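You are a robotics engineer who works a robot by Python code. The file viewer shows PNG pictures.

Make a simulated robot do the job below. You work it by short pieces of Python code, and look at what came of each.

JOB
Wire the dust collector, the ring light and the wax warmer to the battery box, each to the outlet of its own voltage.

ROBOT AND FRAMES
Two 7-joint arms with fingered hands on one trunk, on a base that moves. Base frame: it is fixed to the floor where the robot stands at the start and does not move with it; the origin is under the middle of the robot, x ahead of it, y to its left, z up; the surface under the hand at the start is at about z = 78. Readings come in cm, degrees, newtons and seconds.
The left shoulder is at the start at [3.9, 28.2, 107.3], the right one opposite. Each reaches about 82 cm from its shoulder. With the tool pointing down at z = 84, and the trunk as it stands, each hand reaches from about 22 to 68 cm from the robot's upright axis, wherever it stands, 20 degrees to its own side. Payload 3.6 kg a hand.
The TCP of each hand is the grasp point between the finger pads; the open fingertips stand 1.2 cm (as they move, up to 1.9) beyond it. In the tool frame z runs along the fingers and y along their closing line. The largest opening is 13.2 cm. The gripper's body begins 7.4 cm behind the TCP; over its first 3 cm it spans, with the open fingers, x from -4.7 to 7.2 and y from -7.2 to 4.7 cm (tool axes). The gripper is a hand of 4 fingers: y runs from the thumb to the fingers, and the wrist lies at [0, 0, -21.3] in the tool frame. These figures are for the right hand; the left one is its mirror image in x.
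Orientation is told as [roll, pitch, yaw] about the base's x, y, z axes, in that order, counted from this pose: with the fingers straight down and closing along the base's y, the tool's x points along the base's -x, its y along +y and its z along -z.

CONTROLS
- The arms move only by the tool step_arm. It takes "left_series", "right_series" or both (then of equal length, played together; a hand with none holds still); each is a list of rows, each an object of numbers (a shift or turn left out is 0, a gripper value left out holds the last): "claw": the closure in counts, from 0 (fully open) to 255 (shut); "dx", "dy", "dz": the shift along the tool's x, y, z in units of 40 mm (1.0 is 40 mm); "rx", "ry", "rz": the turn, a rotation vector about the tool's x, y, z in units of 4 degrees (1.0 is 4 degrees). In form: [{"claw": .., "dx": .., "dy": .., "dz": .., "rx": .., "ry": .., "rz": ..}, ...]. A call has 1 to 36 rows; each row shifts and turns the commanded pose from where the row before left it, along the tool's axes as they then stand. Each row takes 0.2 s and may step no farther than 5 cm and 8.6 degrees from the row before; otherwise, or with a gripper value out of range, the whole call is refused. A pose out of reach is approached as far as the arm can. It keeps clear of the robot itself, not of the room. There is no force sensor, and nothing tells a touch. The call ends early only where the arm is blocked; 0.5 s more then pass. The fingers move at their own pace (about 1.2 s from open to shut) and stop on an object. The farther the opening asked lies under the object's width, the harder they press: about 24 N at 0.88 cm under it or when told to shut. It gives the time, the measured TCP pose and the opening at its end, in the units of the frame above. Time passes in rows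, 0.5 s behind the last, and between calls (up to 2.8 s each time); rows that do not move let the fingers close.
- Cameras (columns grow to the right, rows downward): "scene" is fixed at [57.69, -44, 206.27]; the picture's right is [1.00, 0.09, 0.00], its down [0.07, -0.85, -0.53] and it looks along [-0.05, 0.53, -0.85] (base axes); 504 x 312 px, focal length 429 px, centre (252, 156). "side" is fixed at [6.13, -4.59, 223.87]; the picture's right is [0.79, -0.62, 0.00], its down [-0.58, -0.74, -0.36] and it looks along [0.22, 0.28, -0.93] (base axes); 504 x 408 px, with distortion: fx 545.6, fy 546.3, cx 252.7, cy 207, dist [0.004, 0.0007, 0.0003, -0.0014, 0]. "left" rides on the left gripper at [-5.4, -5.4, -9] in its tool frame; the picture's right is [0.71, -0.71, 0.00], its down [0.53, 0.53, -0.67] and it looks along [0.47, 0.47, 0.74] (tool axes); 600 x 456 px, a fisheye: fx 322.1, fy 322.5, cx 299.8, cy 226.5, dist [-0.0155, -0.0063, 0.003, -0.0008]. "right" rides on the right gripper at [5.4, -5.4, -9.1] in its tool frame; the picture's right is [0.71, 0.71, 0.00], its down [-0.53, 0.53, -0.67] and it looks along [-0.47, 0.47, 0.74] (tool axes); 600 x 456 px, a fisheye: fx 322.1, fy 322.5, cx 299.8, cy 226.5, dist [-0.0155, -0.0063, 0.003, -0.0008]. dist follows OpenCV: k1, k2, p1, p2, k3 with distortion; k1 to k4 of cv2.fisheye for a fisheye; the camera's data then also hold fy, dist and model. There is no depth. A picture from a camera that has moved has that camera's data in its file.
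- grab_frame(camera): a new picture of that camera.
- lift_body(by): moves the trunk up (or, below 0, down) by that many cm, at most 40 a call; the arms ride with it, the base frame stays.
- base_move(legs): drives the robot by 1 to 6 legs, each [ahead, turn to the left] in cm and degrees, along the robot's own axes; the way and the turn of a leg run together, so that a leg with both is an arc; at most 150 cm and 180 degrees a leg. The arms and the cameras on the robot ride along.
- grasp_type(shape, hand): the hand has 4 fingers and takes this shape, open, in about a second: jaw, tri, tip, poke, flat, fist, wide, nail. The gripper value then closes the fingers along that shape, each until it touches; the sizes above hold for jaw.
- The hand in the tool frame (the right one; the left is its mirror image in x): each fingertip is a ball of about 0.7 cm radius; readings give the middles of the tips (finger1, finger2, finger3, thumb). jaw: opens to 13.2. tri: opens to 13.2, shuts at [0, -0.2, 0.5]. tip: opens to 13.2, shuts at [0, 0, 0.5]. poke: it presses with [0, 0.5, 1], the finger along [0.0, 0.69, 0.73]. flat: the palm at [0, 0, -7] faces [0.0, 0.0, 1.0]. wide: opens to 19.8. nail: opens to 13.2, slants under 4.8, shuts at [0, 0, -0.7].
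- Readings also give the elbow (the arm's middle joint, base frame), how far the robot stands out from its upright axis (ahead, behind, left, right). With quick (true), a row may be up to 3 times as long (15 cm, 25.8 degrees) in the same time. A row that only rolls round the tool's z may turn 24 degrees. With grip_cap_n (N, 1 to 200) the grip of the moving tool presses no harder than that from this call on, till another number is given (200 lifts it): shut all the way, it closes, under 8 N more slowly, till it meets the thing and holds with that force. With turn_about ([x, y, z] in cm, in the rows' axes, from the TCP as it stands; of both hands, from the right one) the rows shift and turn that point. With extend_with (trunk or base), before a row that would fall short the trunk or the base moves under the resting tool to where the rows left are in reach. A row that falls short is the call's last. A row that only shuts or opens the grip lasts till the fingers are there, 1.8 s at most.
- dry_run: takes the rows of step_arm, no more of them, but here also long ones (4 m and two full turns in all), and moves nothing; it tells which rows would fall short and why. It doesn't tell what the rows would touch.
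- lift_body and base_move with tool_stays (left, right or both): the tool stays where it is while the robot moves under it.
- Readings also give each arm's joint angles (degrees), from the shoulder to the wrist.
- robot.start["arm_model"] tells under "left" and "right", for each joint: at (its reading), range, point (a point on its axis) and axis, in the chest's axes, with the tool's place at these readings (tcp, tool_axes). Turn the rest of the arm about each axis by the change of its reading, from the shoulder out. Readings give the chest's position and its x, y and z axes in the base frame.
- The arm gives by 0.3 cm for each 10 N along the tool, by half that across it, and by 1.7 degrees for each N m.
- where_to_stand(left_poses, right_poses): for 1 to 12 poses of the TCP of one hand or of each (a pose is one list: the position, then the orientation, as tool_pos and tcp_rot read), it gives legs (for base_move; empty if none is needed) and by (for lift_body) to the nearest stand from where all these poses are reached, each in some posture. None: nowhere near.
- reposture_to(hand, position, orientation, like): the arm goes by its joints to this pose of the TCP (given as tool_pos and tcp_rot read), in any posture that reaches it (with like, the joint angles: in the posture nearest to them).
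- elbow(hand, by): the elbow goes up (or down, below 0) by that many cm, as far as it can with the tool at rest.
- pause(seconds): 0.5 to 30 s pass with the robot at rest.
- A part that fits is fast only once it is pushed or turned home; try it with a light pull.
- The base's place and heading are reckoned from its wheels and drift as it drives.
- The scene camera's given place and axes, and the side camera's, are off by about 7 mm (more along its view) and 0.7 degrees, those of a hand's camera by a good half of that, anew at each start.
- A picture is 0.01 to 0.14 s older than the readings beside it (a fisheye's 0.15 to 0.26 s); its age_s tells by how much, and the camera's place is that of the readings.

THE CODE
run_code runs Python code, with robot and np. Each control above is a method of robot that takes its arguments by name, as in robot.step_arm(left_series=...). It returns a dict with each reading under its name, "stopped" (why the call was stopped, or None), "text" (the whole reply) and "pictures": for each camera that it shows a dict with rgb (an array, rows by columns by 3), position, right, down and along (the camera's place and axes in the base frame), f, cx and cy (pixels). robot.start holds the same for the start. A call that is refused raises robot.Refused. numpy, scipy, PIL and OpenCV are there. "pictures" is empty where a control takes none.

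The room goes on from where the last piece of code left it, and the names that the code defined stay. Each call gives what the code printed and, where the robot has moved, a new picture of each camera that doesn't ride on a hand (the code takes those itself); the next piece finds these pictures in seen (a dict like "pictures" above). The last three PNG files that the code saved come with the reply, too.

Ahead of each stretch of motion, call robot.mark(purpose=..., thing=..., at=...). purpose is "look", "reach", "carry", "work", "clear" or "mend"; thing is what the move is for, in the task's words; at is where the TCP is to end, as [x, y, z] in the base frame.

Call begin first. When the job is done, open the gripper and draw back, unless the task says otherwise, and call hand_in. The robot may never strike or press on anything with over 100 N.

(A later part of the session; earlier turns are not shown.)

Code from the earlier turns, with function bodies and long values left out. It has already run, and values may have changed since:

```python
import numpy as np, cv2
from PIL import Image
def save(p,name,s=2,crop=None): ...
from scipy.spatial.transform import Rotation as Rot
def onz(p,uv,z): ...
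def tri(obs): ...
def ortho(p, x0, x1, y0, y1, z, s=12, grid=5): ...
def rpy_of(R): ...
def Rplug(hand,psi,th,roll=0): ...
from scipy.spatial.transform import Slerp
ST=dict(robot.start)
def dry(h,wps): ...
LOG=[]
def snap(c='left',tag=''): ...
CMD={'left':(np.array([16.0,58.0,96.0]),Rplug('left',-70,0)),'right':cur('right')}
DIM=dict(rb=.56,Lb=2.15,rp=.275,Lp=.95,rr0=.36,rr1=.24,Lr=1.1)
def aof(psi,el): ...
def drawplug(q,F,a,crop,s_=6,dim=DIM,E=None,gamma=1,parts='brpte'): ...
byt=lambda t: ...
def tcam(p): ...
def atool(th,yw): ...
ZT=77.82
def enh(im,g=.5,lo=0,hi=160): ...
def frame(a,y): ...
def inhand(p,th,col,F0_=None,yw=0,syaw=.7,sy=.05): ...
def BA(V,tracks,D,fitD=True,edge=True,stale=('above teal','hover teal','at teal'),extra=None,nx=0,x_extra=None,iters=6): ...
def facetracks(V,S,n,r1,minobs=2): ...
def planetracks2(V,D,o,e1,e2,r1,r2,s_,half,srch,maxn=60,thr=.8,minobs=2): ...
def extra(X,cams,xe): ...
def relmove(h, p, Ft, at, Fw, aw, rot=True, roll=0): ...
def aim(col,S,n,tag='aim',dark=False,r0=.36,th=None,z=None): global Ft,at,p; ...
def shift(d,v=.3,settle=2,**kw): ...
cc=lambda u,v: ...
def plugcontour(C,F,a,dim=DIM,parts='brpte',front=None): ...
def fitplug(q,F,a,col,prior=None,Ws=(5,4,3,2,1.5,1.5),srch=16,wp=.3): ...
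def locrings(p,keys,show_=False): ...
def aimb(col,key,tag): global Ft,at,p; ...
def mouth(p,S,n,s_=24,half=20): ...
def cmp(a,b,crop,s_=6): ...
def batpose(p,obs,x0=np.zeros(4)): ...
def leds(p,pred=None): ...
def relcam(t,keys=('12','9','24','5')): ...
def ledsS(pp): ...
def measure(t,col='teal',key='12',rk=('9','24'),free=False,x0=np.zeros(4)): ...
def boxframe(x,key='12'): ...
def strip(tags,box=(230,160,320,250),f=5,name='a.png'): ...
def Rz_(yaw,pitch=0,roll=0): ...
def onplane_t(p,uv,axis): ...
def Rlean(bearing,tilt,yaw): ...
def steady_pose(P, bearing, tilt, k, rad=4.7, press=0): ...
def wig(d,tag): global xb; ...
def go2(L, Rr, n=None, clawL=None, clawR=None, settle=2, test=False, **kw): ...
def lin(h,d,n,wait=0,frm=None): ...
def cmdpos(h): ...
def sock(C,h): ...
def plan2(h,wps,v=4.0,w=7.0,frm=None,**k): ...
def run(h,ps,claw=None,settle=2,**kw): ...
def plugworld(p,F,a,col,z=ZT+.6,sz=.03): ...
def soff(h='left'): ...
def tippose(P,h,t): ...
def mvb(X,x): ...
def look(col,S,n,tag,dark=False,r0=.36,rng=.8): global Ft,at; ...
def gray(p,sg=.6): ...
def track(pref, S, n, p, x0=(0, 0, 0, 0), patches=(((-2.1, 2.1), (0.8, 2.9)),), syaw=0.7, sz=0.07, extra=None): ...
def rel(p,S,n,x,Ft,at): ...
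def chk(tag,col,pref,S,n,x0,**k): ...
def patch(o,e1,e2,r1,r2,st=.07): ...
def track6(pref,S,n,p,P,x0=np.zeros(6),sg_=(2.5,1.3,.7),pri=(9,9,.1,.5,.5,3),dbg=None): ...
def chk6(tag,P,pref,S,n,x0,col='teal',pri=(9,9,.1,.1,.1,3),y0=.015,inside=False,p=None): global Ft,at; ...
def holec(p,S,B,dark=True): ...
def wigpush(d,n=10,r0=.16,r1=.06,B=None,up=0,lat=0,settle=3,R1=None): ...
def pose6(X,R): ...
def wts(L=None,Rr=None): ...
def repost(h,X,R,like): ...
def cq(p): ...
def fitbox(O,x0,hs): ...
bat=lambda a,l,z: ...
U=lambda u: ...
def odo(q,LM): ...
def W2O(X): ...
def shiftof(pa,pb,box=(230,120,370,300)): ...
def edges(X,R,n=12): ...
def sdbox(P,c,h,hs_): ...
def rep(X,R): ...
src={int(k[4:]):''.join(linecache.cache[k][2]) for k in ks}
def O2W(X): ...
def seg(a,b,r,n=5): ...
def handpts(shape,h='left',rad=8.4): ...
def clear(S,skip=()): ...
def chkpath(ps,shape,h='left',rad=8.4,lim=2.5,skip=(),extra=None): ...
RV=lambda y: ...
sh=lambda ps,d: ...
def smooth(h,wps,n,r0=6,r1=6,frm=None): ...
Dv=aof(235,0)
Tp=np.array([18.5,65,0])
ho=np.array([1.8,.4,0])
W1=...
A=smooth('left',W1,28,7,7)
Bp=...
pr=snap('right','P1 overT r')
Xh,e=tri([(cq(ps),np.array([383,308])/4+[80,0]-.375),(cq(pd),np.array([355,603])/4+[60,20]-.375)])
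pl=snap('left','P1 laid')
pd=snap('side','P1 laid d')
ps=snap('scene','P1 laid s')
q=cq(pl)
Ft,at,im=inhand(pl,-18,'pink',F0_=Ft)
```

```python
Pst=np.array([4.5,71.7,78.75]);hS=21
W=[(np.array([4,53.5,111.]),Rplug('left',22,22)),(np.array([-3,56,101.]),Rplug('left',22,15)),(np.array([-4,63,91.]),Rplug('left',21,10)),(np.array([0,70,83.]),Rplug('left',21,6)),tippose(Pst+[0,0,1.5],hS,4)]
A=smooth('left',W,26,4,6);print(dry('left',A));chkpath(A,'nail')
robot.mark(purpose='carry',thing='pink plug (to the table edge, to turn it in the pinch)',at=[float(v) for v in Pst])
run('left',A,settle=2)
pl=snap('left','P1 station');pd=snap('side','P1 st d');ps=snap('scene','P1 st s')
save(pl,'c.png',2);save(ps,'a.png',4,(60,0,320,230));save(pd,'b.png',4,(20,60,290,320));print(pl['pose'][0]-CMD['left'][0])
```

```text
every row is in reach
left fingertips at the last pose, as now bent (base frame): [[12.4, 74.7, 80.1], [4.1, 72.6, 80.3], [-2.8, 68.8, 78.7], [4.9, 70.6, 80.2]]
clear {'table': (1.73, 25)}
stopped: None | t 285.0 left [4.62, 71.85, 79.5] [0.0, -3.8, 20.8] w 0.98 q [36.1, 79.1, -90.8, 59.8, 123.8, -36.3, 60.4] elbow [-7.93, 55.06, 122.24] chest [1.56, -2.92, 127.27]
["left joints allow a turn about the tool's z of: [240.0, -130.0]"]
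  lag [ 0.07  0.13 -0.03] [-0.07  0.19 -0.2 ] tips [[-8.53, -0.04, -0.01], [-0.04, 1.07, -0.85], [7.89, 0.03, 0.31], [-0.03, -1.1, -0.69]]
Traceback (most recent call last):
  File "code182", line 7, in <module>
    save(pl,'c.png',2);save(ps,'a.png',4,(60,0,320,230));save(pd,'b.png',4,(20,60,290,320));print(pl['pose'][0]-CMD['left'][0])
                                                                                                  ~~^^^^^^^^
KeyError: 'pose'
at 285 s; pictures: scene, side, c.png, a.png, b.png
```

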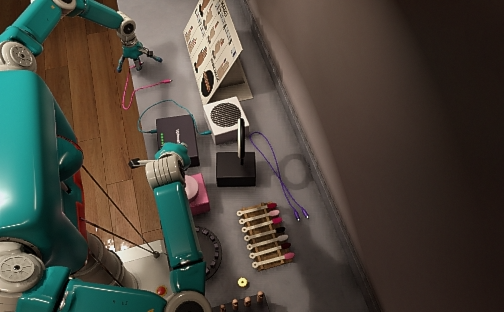

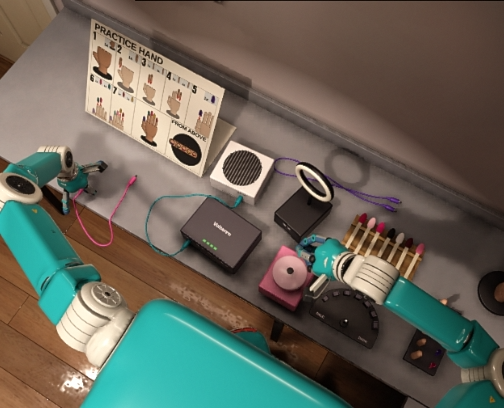

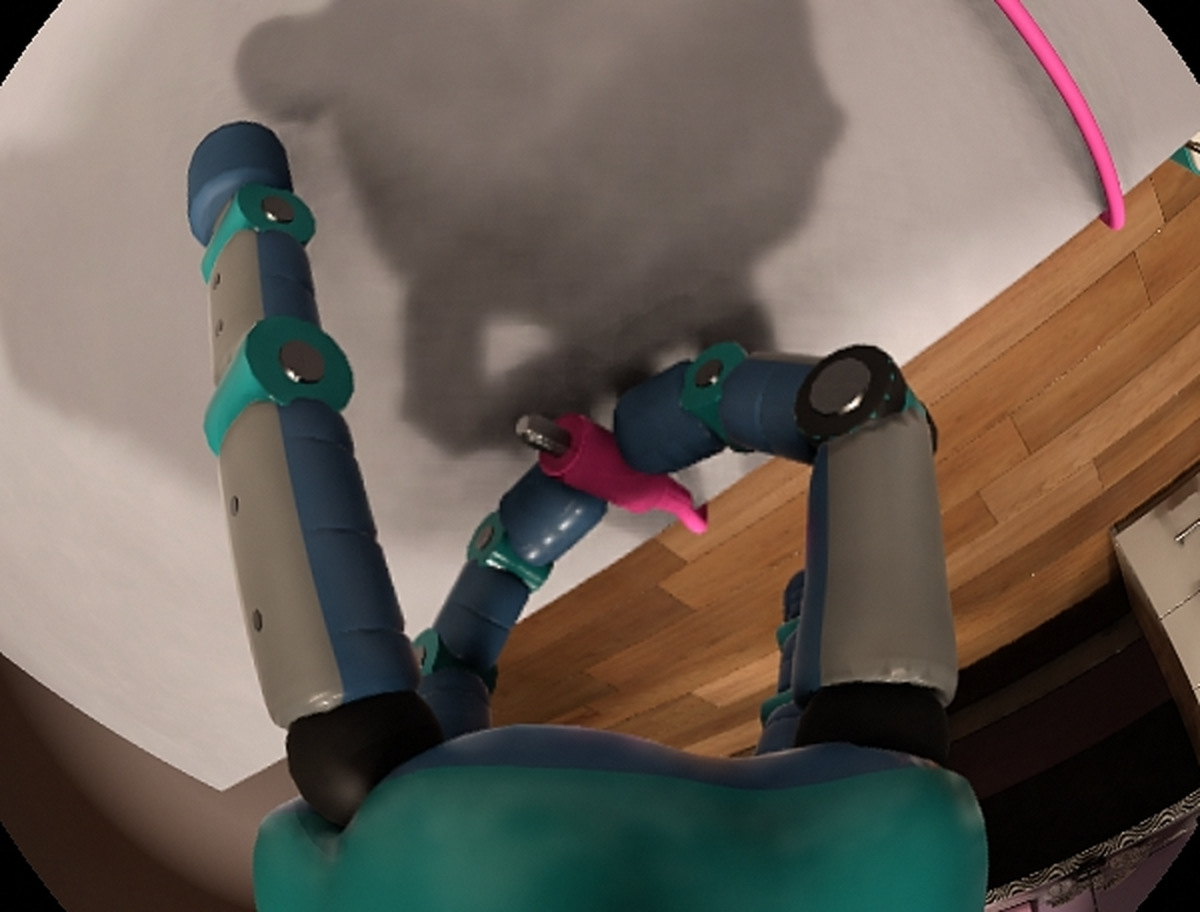

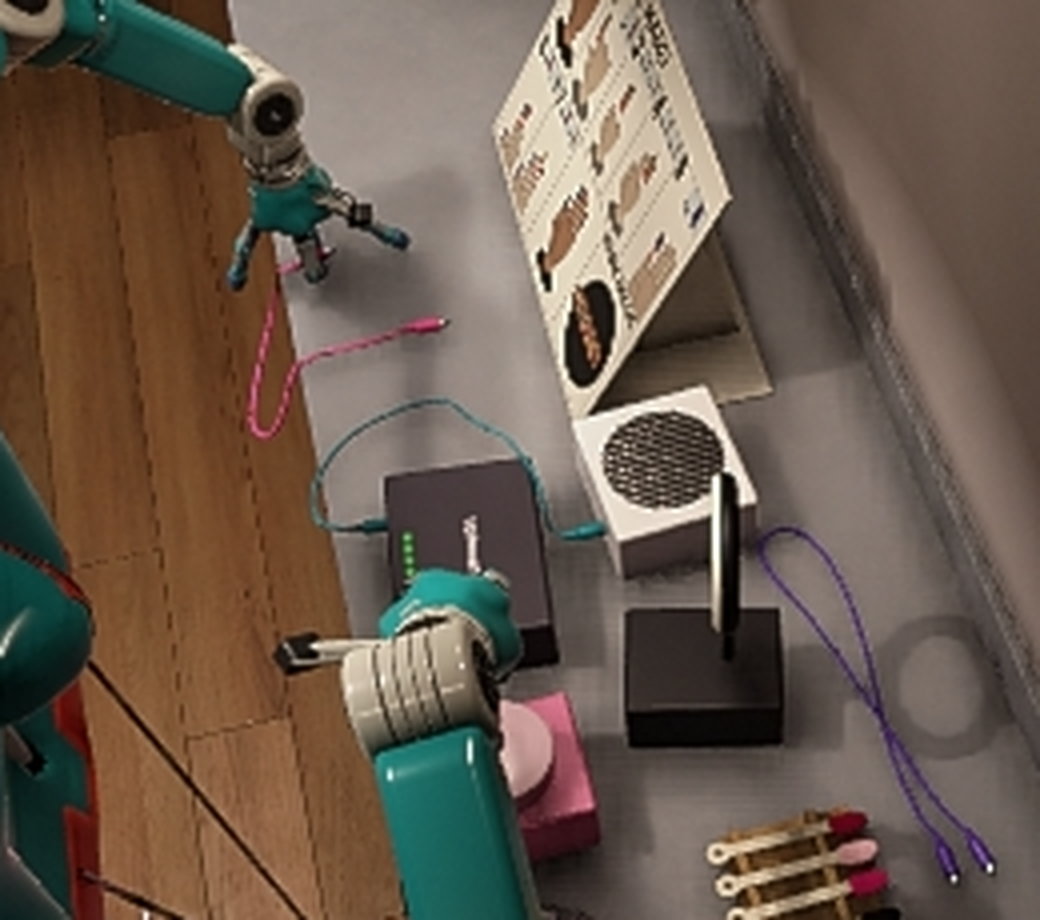

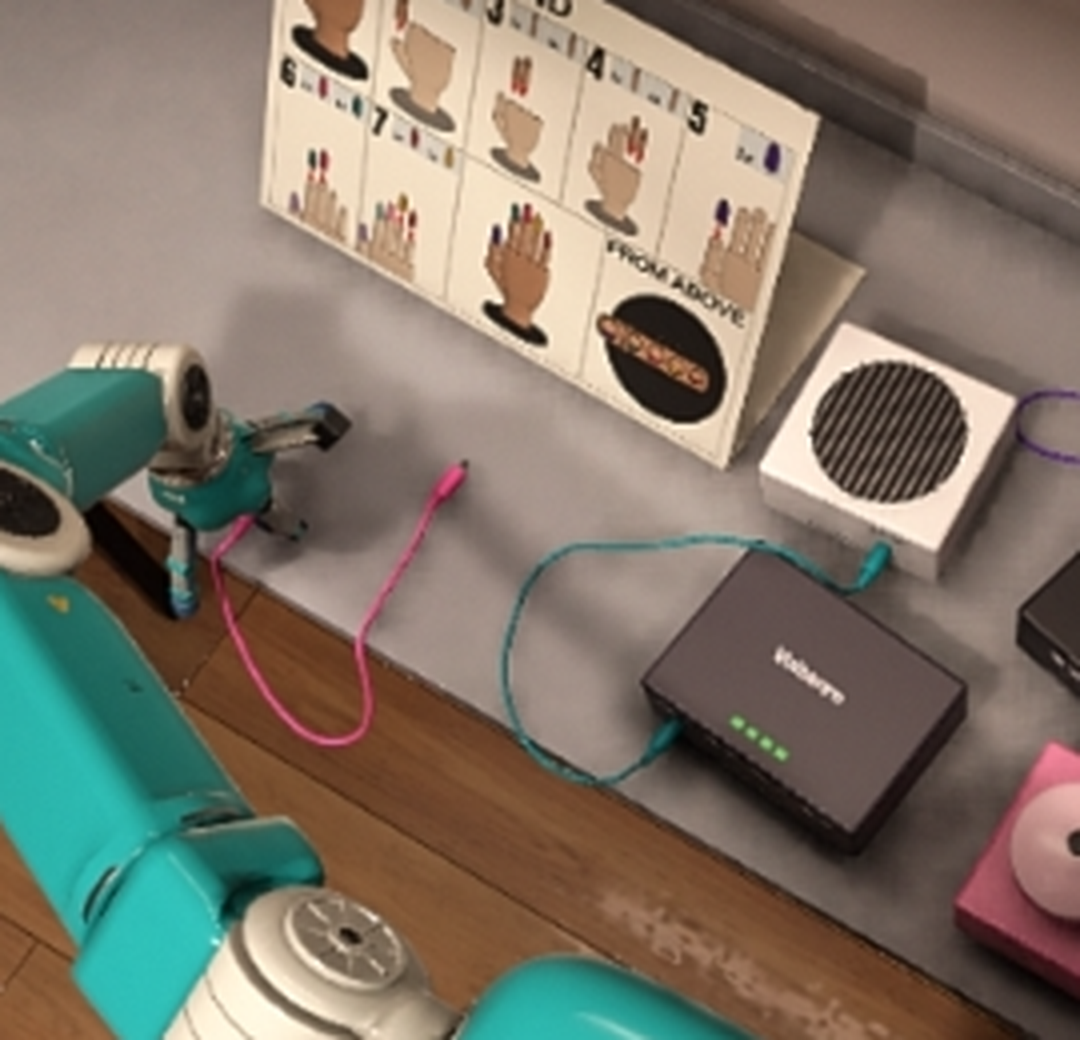

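```python
q=cq(pl);print(pl['pose'][0]-CMD['left'][0],'edge',[onz(q,U(u),ZT).round(2)[:2].tolist() for u in ((530,618),(660,535),(900,368),(1130,192))])
off=np.array([.07,.13,0.])
robot.mark(purpose='work',thing='pink plug (turned in the pinch against the table edge)',at=[float(v) for v in Pst])
ps=[tippose(Pst-off+[0,0,z_],hS,t) for t,z_ in ((5,.9),(7,.4),(10,.12),(15,0),(21,0),(28,0),(35,0),(42,0),(48,0),(53,0),(57,0),(60,0),(61,0))]
chkpath(ps,'nail');print(dry('left',ps))
run('left',ps,settle=3,grip_cap_n=4)
def inh(p,th,col,ahead=1.3,srch=0,y0=None):
    q=tcam(p);yc=(p['tips'][1,1]+p['tips'][3,1])/2 if y0 is None else y0;a=atool(th,0);pc_=np.array([0,yc,-.65]);best=None
    for ah in (ahead-.15,ahead,ahead+.15):
        F,a_,E,_=fitplug(q,pc_+ah*a,a,col,lambda F,a:[((F-a*((F-pc_)@a))[1]-yc)/.05,np.degrees(a[1])/.7]*3,srch=srch)
        if best is None or E[2].sum()>best[2][2].sum(): best=(F,a_,E)
    F,a,E=best;al=(F-pc_)@a;c=F-a*al-pc_
    print(p['tag'],'F',F,'pitch %.1f yaw %.1f'%(np.degrees(np.arctan2(a[2],-a[0])),np.degrees(np.arcsin(a[1]))),'ahead %.2f'%al,'offset',c)
    return F,a,drawplug(q,F,a,(235,150,355,270),5,DIM,E,gamma=.8)
pl=snap('left','P1 pivot');Ft,at,im=inh(pl,46,'pink');Image.fromarray(im).save('a.png');save(pl,'b.png',2)
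```

```text
[ 0.04  0.03 -0.01] edge [[-1.76, 77.21], [0.25, 72.28], [3.01, 65.54], [5.6, 58.96]]
clear {'table': (0.23, 3)}
every row is in reach
left fingertips at the last pose, as now bent (base frame): [[8.8, 73.2, 85.9], [3.9, 72.5, 78.8], [1.7, 70.5, 71.4], [4.8, 70.5, 78.8]]
stopped: None | t 288.8 left [4.98, 71.73, 78.43] [0.3, -60.8, 20.7] w 0.0 q [-14.6, 45.1, 7.9, 51.8, 141.5, -37.4, -16.3] elbow [-19.94, 42.67, 105.38] chest [1.63, -2.91, 126.94]
["left joints allow a turn about the tool's z of: [160.0, -200.0]"]
  lag [-0.04 -0.07  0.03] [ 0.07  0.24 -0.04] tips [[-8.55, -0.07, -0.11], [0.05, 0.55, -0.66], [8.61, -0.01, -0.06], [0.08, -0.46, -0.66]]
P1 pivot F [-0.87  0.05  0.12] pitch 47.0 yaw 0.0 ahead 1.16 offset [-0.08  0.   -0.07]
at 289 s; pictures: scene, side, a.png, b.png
```

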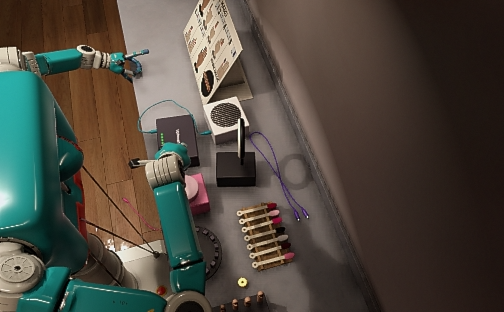

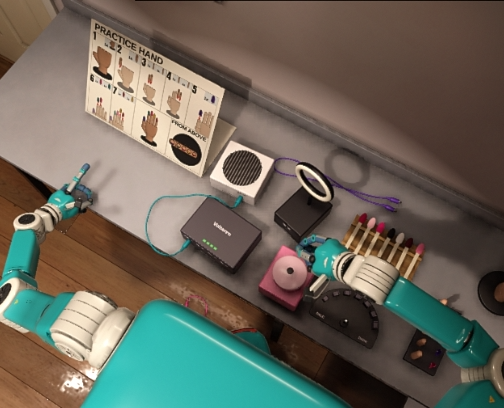

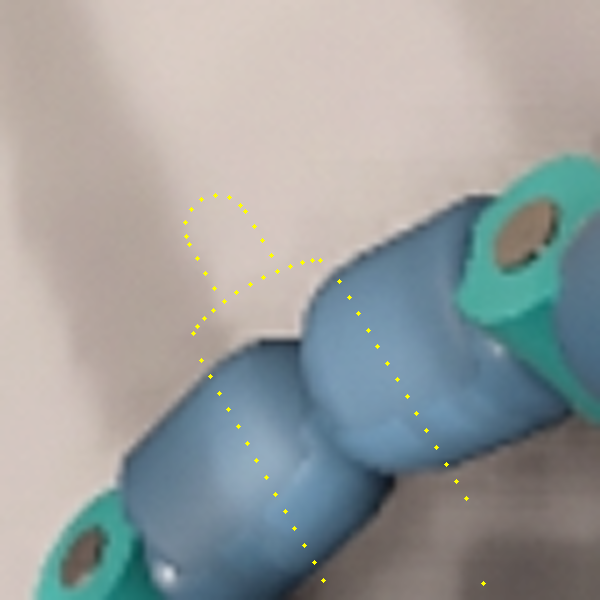

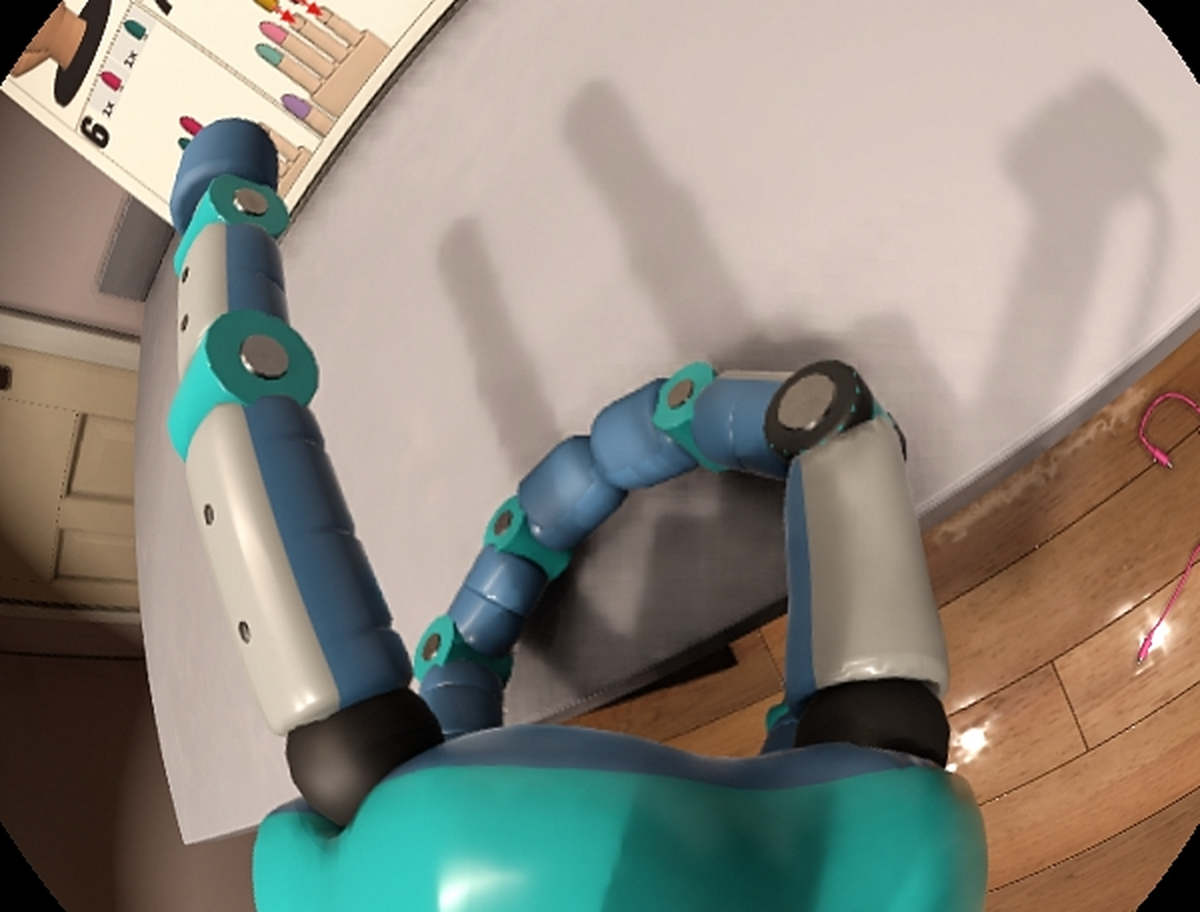

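```python
pd=snap('side','floor d');ps=snap('scene','floor s');pl=snap('left','floor l')
a=ortho(cq(ps),-30,50,10,100,.4,10,10);b=ortho(cq(pd),-30,50,10,100,.4,10,10);c=ortho(cq(pl),-30,50,10,100,.4,10,10)
Image.fromarray(enh(a,.7,0,220)).save('a.png');Image.fromarray(enh(b,.7,0,220)).save('b.png');Image.fromarray(enh(c,.7,0,220)).save('c.png')
print(ST['trunk travel left (down, up)'],ST['stands out'])
```

```text
[-54.8, 12.8] [40.7, 25.6, 73.3, 45.8]
at 289 s; pictures: a.png, b.png, c.png
```

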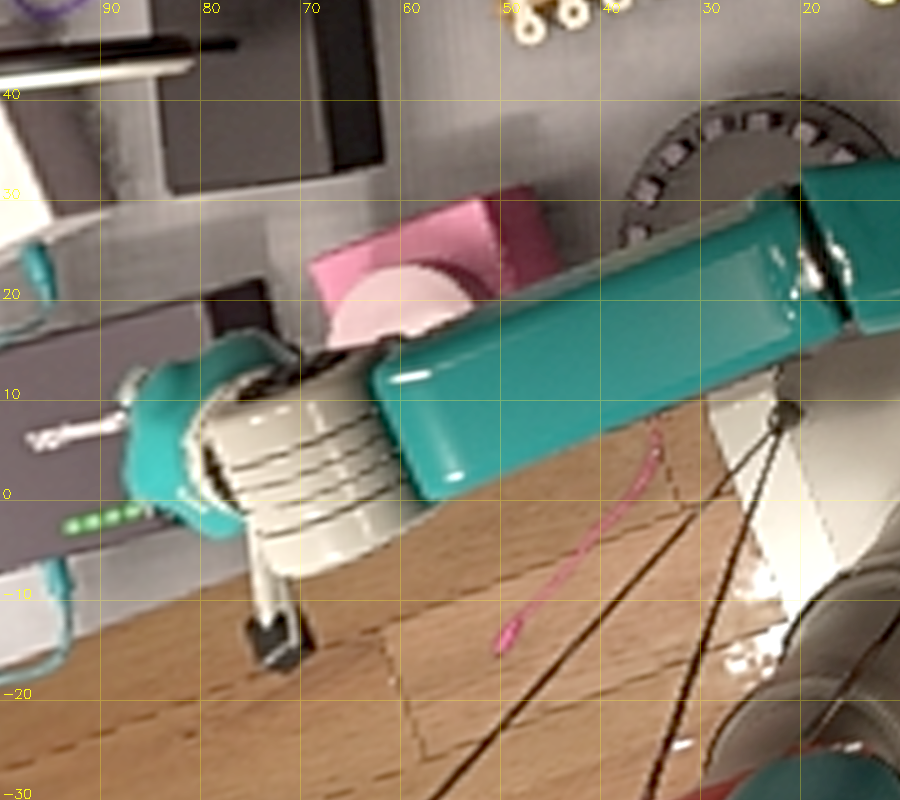

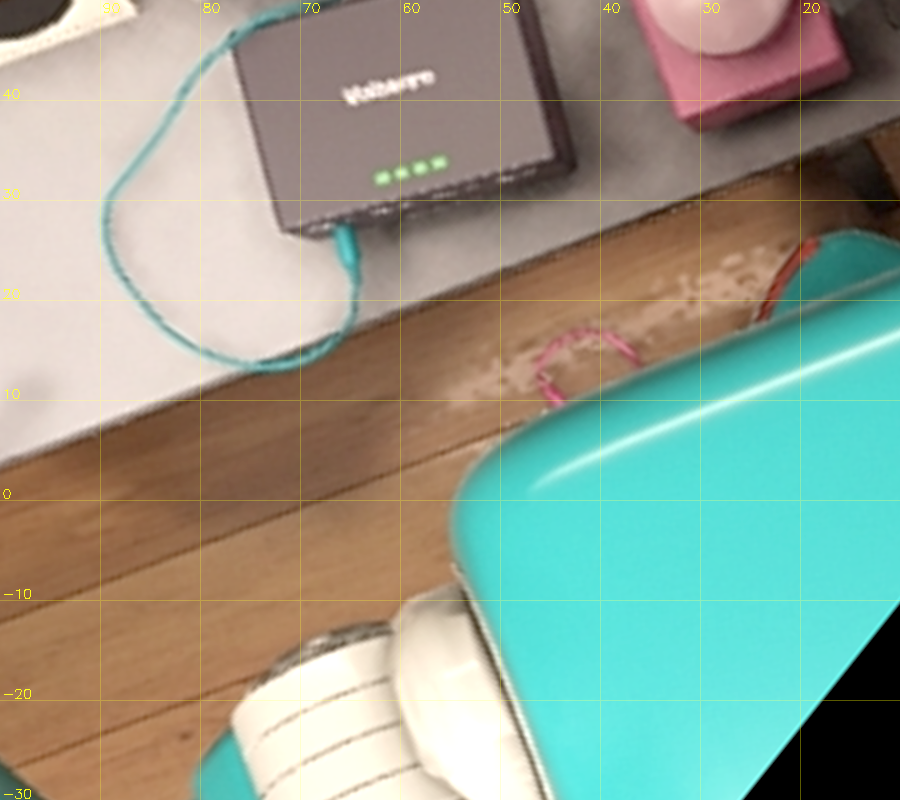

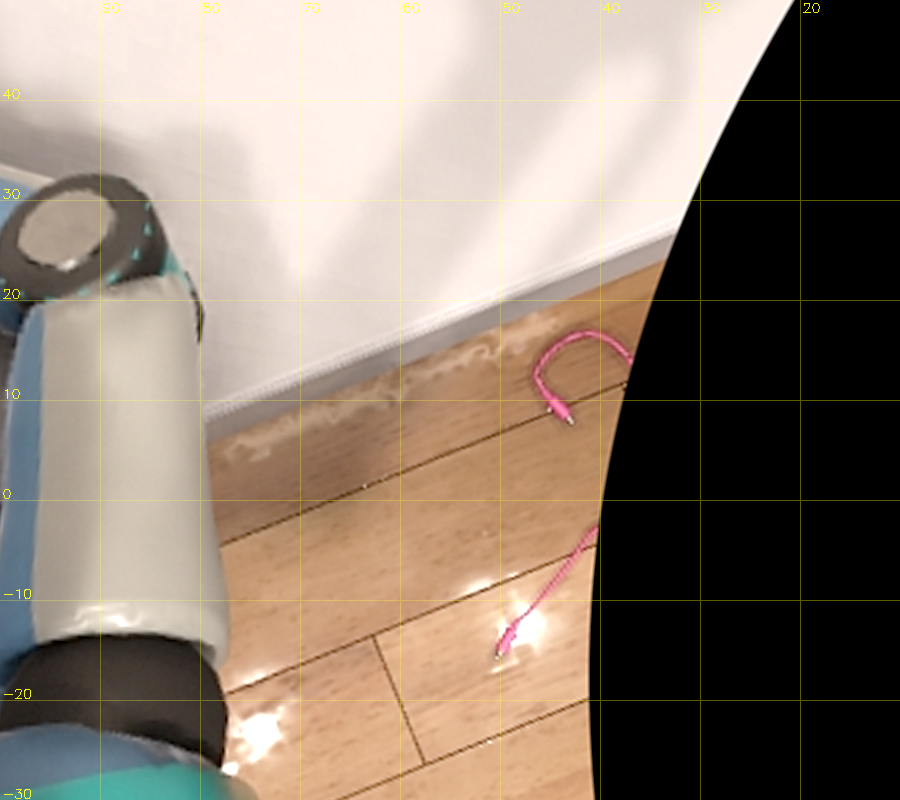

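```python
print(robot.start['text'][:1500])
for X,h_ in (([-13.6,49.1,.1],152),([-13.6,49.1,.1],-28),([9.8,44.2,.1],215),([9.8,44.2,.1],35),([-13.6,49.1,20],60),([-13.6,49.1,40],60)):
    print(X,h_,wts([(X,Rplug('left',h_,0))]))
c0=np.array([1.45,-3.01,0]);f_=aof(22.4,0);l_=aof(112.4,0)
for a in (0,20,40,60,80):
    print(a,wts([(c0+a*f_+45*l_+[0,0,.1],Rplug('left',22,0))]))
print(dry('left',[(np.array([-10,66,78.]),Rplug('left',21,50)),(np.array([-14,55,50.]),Rplug('left',21,0)),(np.array([-13.6,49.1,.1]),Rplug('left',21,0))]))
save(byt('start'),'a.png',2)
print([ (i,l['cam'] if 'cam' in l else None,l.get('tag')) for i,l in enumerate(LOG[:8])])
```

```text
clock: 0.0
left_tool_pos: [29.08, 41.97, 113.69]
left_tcp_rot: [0.0, -0.1, -0.1]
left_grip_width: 13.19
left_shape: jaw
left_fingertips: [[-7.37, -0.04, 0.52], [0.08, 7.31, 0.5], [7.29, -0.01, 0.55], [0.04, -7.35, 0.52]]
left_joint angles: [16.6, 120.0, 20.5, 108.5, -48.8, 108.2, -57.3]
left_elbow: [5.32, 54.68, 124.21]
right_tool_pos: [28.69, 4.0, 112.47]
right_tcp_rot: [0.0, 0.0, 0.0]
right_grip_width: 13.18
right_shape: jaw
right_fingertips: [[7.25, -0.01, 0.52], [-0.02, 7.25, 0.49], [-7.15, -0.02, 0.55], [-0.03, -7.29, 0.47]]
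right_joint angles: [117.6, 21.5, -51.9, 92.0, 116.2, -108.4, 14.9]
right_elbow: [33.14, -22.55, 123.78]
trunk travel left (down, up): [-35.0, 32.6]
robot x, y, heading: [-0.3, 0.21, 0.1]
stands out: [40.0, 25.0, 62.3, 34.3]
chest position: [1.39, 0.05, 107.27]
chest axes: [[0.998, 0.0, -0.0632], [0.0, 1.0, -0.0001], [0.0632, 0.0001, 0.998]]
[-13.6, 49.1, 0.1] 152 legs: [[0.0, -90.0], [-22.5, 0.0], [0.0, 90.0]]
by: -50.0
[-13.6, 49.1, 0.1] -28 legs: [[0.0, -90.0], [-15.0, 0.0], [0.0, 90.0]]
by: -50.0
[9.8, 44.2, 0.1] 215 legs: [[0.0, -90.0], [-7.5, 0.0], [0.0, 75.0]]
by: -50.0
[9.8, 44.2, 0.1] 35 legs: [[0.0, -90.0], [-7.5, 0.0], [0.0, 75.0]]
by: -50.0
[-13.6, 49.1, 20] 60 legs: []
by: -50.0
[-13.6, 49.1, 40] 60 legs: []
by: -30.0
0 legs: [[0.0, -63.4], [-16.77, 0.0], [0.0, 63.4]]
by: -50.0
20 legs: [[0.0, -90.0], [-7.5, 0.0], [0.0, 90.0]]
by: -50.0
40 legs: [[0.0, -90.0], [-52.5, 0.0]]
by: -50.0
60 legs: None
by: None
80 legs: None
by: None
left hand would fall short: row 2, 3 (row 2: the arm is stretched; short by 6.6 cm and 11.0 degrees; no clear posture reaches the last pose from here; with extend_with the robot looks for a place from which the rows are in reach)
left fingertips at the last pose, as now bent (base frame): [[-5.3, 52.2, 0.2], [-13.5, 49.6, 0.7], [-21.2, 46.1, 0.1], [-13.1, 48.7, 0.7]]
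[(0, 'left', 'start'), (1, 'left', 'up'), (2, 'right', 'up'), (3, 'side', ''), (4, 'scene', ''), (5, 'left', 'turned'), (6, 'right', 'turned'), (7, 'left', 'hover teal')]
at 289 s; pictures: scene, side, a.png
```

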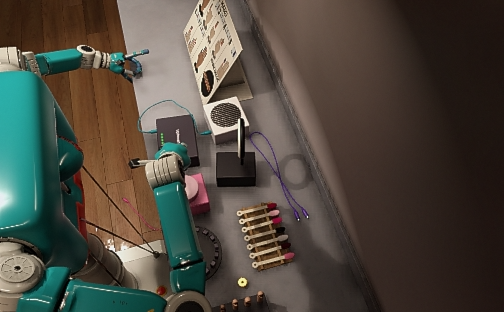

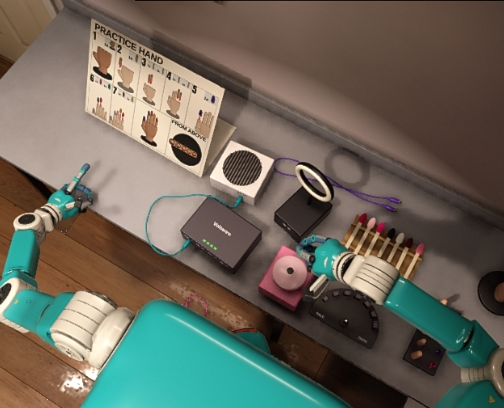

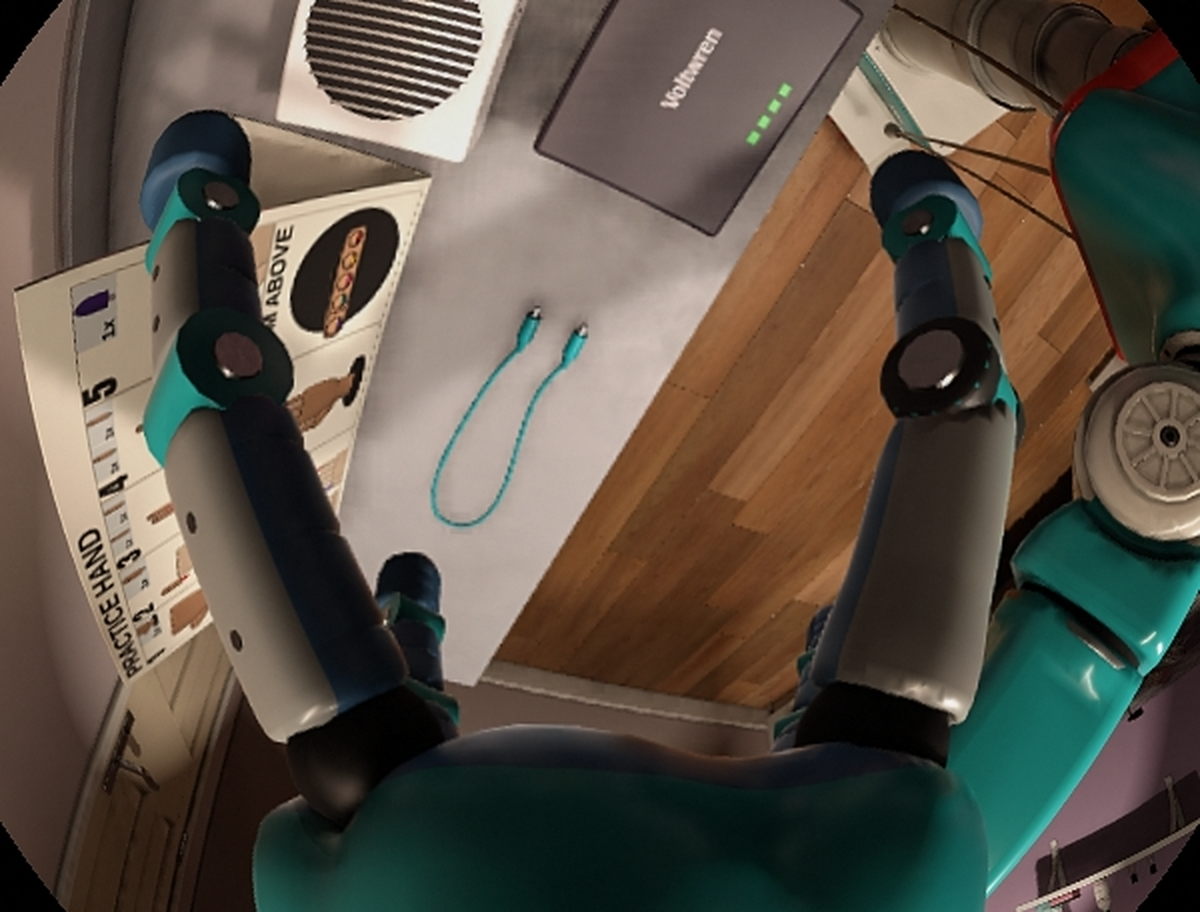

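```python
ims=[]
for t in ('start','B hover','P1 station','P1 laid','B pivot','P1 closed'):
    p_=byt(t);im=enh(ortho(cq(p_),-200,50,-130,170,0,2,25),.6,0,200);ims.append(im)
Image.fromarray(np.vstack([np.hstack(ims[:3]),np.hstack(ims[3:])])).save('a.png')
im=enh(ortho(cq(pd),-150,50,-130,170,0,3,25),.6,0,200);Image.fromarray(im).save('b.png')
# reach map at the floor
res={}
for a in (-15,-5,5,15,25,35):
    print(a,[ (l,'ok' if 'legs: []' in wts([(c0+a*f_+l*l_+[0,0,.1],Rplug('left',22+165,0))]) else '-') for l in (34,38,42,46,50,54)])
```

```text
-15 [(34, '-'), (38, '-'), (42, '-'), (46, '-'), (50, '-'), (54, '-')]
-5 [(34, '-'), (38, '-'), (42, '-'), (46, '-'), (50, '-'), (54, '-')]
5 [(34, 'ok'), (38, '-'), (42, '-'), (46, '-'), (50, '-'), (54, '-')]
15 [(34, 'ok'), (38, '-'), (42, '-'), (46, '-'), (50, '-'), (54, '-')]
25 [(34, '-'), (38, '-'), (42, '-'), (46, '-'), (50, '-'), (54, '-')]
35 [(34, '-'), (38, '-'), (42, '-'), (46, '-'), (50, '-'), (54, '-')]
at 289 s; pictures: scene, side, a.png, b.png
```

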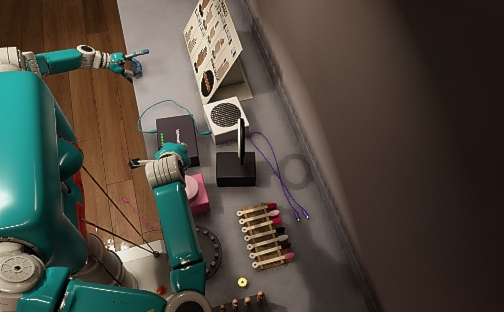

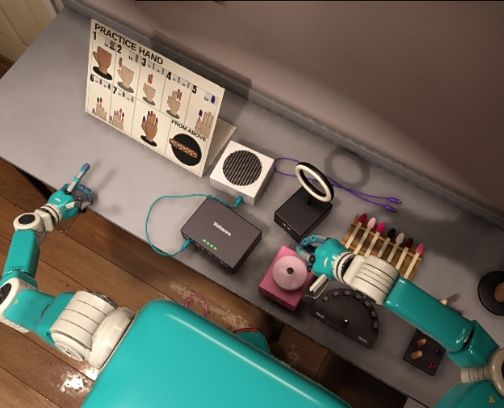

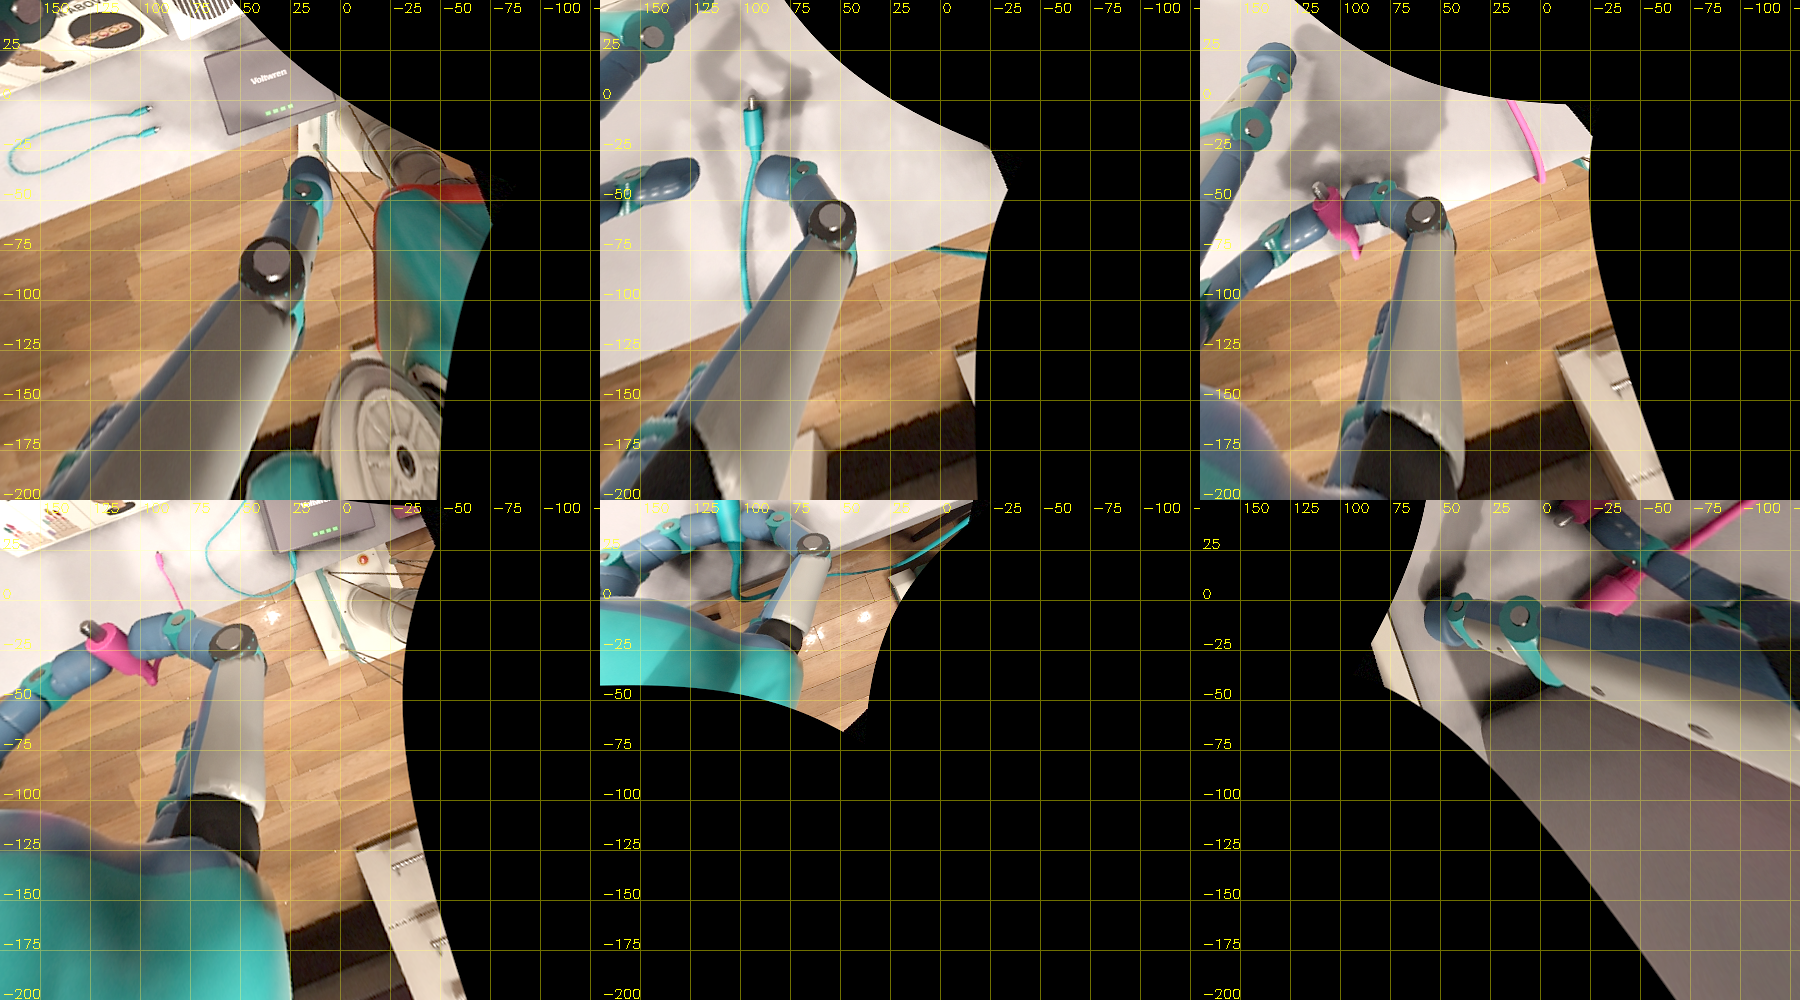

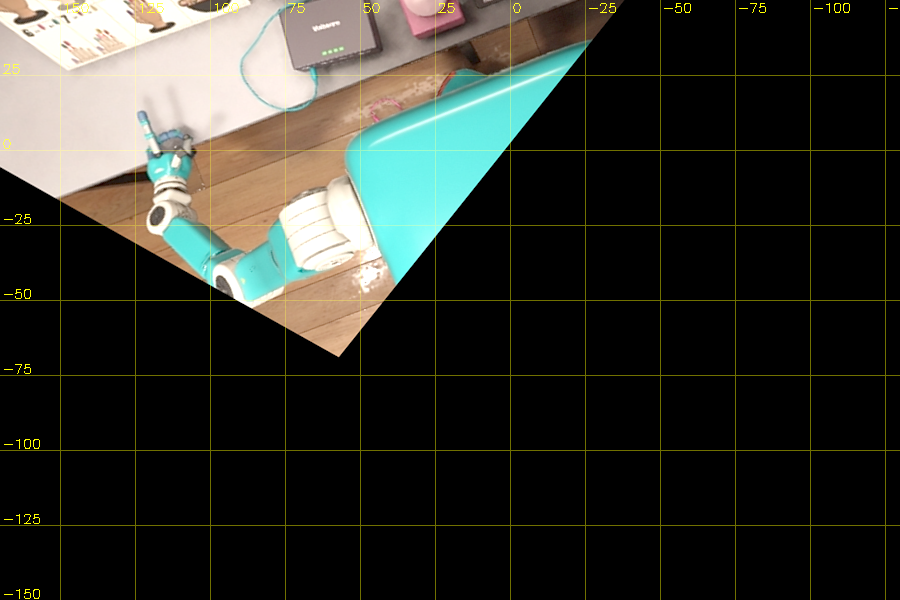

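```python
for t in ('grip teal','edge','pivot20','pivot52','pivot52 firm','nail low2','nail closed','nail lifted','pre12','in half','at A','A 8N','A 18N','B closed','B pivot','B 18N','P1 closed','P1 up1','P1 station'):
    L_=[l for l in LOG if l.get('tag')==t and 'tips' in l]
    if L_: print(t,L_[-1]['tips'][:,[0,1,2]].round(2).tolist(),rpy_of(L_[-1]['tR']).round(0),L_[-1]['tp'])
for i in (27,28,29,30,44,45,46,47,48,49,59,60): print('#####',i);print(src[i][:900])
```

```text
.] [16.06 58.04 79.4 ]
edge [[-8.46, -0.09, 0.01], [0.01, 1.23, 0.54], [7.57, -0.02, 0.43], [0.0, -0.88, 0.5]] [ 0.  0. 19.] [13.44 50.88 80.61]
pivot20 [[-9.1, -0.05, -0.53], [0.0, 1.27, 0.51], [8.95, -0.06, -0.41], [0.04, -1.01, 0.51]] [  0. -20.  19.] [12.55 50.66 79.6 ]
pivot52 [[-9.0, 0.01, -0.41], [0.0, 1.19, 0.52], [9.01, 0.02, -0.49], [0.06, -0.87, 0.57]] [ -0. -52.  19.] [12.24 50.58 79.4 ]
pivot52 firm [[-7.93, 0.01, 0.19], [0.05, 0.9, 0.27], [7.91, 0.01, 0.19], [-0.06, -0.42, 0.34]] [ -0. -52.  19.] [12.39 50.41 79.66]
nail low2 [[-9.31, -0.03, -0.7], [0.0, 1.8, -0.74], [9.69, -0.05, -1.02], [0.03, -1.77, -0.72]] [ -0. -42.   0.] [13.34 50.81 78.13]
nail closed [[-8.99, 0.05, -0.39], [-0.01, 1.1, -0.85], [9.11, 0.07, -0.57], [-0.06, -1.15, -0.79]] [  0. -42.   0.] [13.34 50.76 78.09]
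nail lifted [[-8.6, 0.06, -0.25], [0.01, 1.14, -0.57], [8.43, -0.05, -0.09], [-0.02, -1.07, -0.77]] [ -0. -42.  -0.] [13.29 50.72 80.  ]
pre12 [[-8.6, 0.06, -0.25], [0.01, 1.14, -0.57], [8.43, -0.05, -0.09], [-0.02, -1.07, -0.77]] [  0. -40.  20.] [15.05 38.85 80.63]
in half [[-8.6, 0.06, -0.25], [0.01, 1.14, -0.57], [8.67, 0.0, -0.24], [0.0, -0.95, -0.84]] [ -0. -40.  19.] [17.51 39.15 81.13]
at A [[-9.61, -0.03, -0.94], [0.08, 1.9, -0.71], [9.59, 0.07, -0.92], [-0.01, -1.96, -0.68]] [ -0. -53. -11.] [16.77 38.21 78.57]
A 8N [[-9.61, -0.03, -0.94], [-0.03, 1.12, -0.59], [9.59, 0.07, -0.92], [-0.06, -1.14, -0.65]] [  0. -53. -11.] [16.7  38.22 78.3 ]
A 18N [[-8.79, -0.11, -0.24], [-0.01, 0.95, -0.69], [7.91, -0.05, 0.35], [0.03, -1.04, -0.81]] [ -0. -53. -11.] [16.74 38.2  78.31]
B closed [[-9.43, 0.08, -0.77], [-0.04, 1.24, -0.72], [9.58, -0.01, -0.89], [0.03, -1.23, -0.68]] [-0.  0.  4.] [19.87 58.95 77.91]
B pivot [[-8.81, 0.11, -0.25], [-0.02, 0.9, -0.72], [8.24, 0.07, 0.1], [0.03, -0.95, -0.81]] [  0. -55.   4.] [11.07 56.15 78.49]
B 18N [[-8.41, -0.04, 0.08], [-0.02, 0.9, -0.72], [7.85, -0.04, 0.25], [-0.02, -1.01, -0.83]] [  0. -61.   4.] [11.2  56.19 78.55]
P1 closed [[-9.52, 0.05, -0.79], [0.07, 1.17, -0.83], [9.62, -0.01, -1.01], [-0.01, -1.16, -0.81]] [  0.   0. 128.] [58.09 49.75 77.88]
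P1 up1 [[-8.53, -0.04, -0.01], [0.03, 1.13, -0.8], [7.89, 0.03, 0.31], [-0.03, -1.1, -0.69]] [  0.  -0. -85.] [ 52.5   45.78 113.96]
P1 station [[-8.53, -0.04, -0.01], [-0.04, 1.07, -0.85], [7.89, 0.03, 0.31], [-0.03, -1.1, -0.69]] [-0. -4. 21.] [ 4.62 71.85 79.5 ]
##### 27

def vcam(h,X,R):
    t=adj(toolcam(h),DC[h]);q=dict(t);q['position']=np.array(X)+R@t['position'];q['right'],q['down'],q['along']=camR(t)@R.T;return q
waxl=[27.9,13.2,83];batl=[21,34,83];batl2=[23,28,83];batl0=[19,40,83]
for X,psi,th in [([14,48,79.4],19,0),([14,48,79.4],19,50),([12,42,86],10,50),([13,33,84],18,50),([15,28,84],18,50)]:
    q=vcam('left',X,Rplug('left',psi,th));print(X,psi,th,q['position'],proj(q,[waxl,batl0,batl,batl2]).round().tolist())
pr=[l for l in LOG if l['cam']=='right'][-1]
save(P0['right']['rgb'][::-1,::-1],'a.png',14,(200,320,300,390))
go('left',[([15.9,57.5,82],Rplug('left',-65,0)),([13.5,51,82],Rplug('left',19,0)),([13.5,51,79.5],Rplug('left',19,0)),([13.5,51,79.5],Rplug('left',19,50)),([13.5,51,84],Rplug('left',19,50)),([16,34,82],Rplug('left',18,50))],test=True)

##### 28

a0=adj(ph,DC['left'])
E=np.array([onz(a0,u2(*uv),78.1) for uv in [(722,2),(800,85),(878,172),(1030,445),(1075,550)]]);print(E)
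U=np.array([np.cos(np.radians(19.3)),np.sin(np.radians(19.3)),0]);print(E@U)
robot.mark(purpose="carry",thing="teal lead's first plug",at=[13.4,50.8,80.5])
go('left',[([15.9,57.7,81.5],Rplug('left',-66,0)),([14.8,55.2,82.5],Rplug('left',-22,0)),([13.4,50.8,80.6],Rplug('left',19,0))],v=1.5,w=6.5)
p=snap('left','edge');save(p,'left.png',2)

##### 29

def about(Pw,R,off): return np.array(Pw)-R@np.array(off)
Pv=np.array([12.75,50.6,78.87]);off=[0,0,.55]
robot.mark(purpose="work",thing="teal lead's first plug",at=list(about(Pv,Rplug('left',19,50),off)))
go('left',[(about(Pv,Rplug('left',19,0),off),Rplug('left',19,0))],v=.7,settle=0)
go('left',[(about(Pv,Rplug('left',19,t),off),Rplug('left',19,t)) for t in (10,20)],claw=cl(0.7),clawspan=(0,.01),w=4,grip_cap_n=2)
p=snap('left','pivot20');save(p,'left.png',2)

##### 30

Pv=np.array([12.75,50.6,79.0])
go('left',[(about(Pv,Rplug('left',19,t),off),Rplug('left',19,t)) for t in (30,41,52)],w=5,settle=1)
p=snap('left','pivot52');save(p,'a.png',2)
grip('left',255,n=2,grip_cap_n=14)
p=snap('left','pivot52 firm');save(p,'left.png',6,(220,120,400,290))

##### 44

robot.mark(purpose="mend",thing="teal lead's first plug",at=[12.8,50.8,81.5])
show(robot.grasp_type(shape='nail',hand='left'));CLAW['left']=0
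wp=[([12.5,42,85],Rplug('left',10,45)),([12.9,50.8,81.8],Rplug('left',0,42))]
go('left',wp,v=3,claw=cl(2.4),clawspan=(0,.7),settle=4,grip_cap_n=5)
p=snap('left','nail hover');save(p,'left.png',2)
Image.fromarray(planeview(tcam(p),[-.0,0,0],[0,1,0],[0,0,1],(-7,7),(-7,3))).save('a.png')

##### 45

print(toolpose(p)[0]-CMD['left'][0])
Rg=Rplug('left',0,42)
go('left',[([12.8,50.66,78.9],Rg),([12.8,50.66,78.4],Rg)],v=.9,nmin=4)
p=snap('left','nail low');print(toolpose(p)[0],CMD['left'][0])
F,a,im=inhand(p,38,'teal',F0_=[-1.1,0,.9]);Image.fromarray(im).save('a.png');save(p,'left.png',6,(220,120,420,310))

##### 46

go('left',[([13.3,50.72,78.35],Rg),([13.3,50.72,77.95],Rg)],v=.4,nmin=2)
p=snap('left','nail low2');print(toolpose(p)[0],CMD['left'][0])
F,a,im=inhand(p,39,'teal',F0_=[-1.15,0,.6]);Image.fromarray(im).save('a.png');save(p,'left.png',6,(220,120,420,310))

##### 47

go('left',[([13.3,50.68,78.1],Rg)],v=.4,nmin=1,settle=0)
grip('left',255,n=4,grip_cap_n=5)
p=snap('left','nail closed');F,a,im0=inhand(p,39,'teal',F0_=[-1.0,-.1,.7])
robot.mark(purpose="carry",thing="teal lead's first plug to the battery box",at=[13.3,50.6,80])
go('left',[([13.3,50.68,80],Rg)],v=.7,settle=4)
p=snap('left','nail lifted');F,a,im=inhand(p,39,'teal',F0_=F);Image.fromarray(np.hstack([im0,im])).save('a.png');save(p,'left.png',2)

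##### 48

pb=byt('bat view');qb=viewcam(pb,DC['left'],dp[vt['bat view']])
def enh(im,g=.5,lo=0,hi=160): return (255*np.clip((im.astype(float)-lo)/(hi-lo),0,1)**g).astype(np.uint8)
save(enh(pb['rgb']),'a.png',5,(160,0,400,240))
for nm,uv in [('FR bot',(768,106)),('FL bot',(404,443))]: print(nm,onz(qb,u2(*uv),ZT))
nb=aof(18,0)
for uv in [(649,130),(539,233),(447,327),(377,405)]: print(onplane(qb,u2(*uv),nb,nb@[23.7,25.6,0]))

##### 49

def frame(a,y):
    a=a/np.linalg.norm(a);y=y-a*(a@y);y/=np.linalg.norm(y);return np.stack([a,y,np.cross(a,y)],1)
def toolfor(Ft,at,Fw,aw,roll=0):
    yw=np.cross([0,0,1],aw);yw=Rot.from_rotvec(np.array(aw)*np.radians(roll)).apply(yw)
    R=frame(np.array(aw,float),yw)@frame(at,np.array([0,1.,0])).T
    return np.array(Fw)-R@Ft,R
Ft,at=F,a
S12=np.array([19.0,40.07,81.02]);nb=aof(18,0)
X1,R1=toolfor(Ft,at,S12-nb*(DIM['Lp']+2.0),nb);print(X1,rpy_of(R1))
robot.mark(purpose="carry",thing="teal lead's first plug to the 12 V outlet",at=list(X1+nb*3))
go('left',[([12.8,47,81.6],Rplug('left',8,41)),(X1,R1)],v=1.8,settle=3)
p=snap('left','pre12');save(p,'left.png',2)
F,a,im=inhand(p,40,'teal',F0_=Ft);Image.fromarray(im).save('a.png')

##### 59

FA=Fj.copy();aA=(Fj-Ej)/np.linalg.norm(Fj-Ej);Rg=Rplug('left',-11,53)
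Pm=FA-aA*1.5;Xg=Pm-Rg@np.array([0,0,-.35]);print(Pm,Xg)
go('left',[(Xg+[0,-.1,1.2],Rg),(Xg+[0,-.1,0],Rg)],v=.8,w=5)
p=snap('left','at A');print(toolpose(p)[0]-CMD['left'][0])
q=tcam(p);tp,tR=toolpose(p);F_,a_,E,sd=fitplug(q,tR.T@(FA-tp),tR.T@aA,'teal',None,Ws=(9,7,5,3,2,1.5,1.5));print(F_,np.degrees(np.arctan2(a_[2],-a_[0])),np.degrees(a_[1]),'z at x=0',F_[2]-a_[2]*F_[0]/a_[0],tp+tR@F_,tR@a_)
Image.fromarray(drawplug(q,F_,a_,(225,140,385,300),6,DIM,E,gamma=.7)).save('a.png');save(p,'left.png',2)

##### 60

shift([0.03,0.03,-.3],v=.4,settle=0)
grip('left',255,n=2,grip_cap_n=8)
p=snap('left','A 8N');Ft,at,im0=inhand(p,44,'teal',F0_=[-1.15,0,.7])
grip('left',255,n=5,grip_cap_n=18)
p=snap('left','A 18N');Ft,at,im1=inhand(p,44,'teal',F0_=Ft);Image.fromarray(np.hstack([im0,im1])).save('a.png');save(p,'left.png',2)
at 289 s; pictures: none, as the robot has not moved
```

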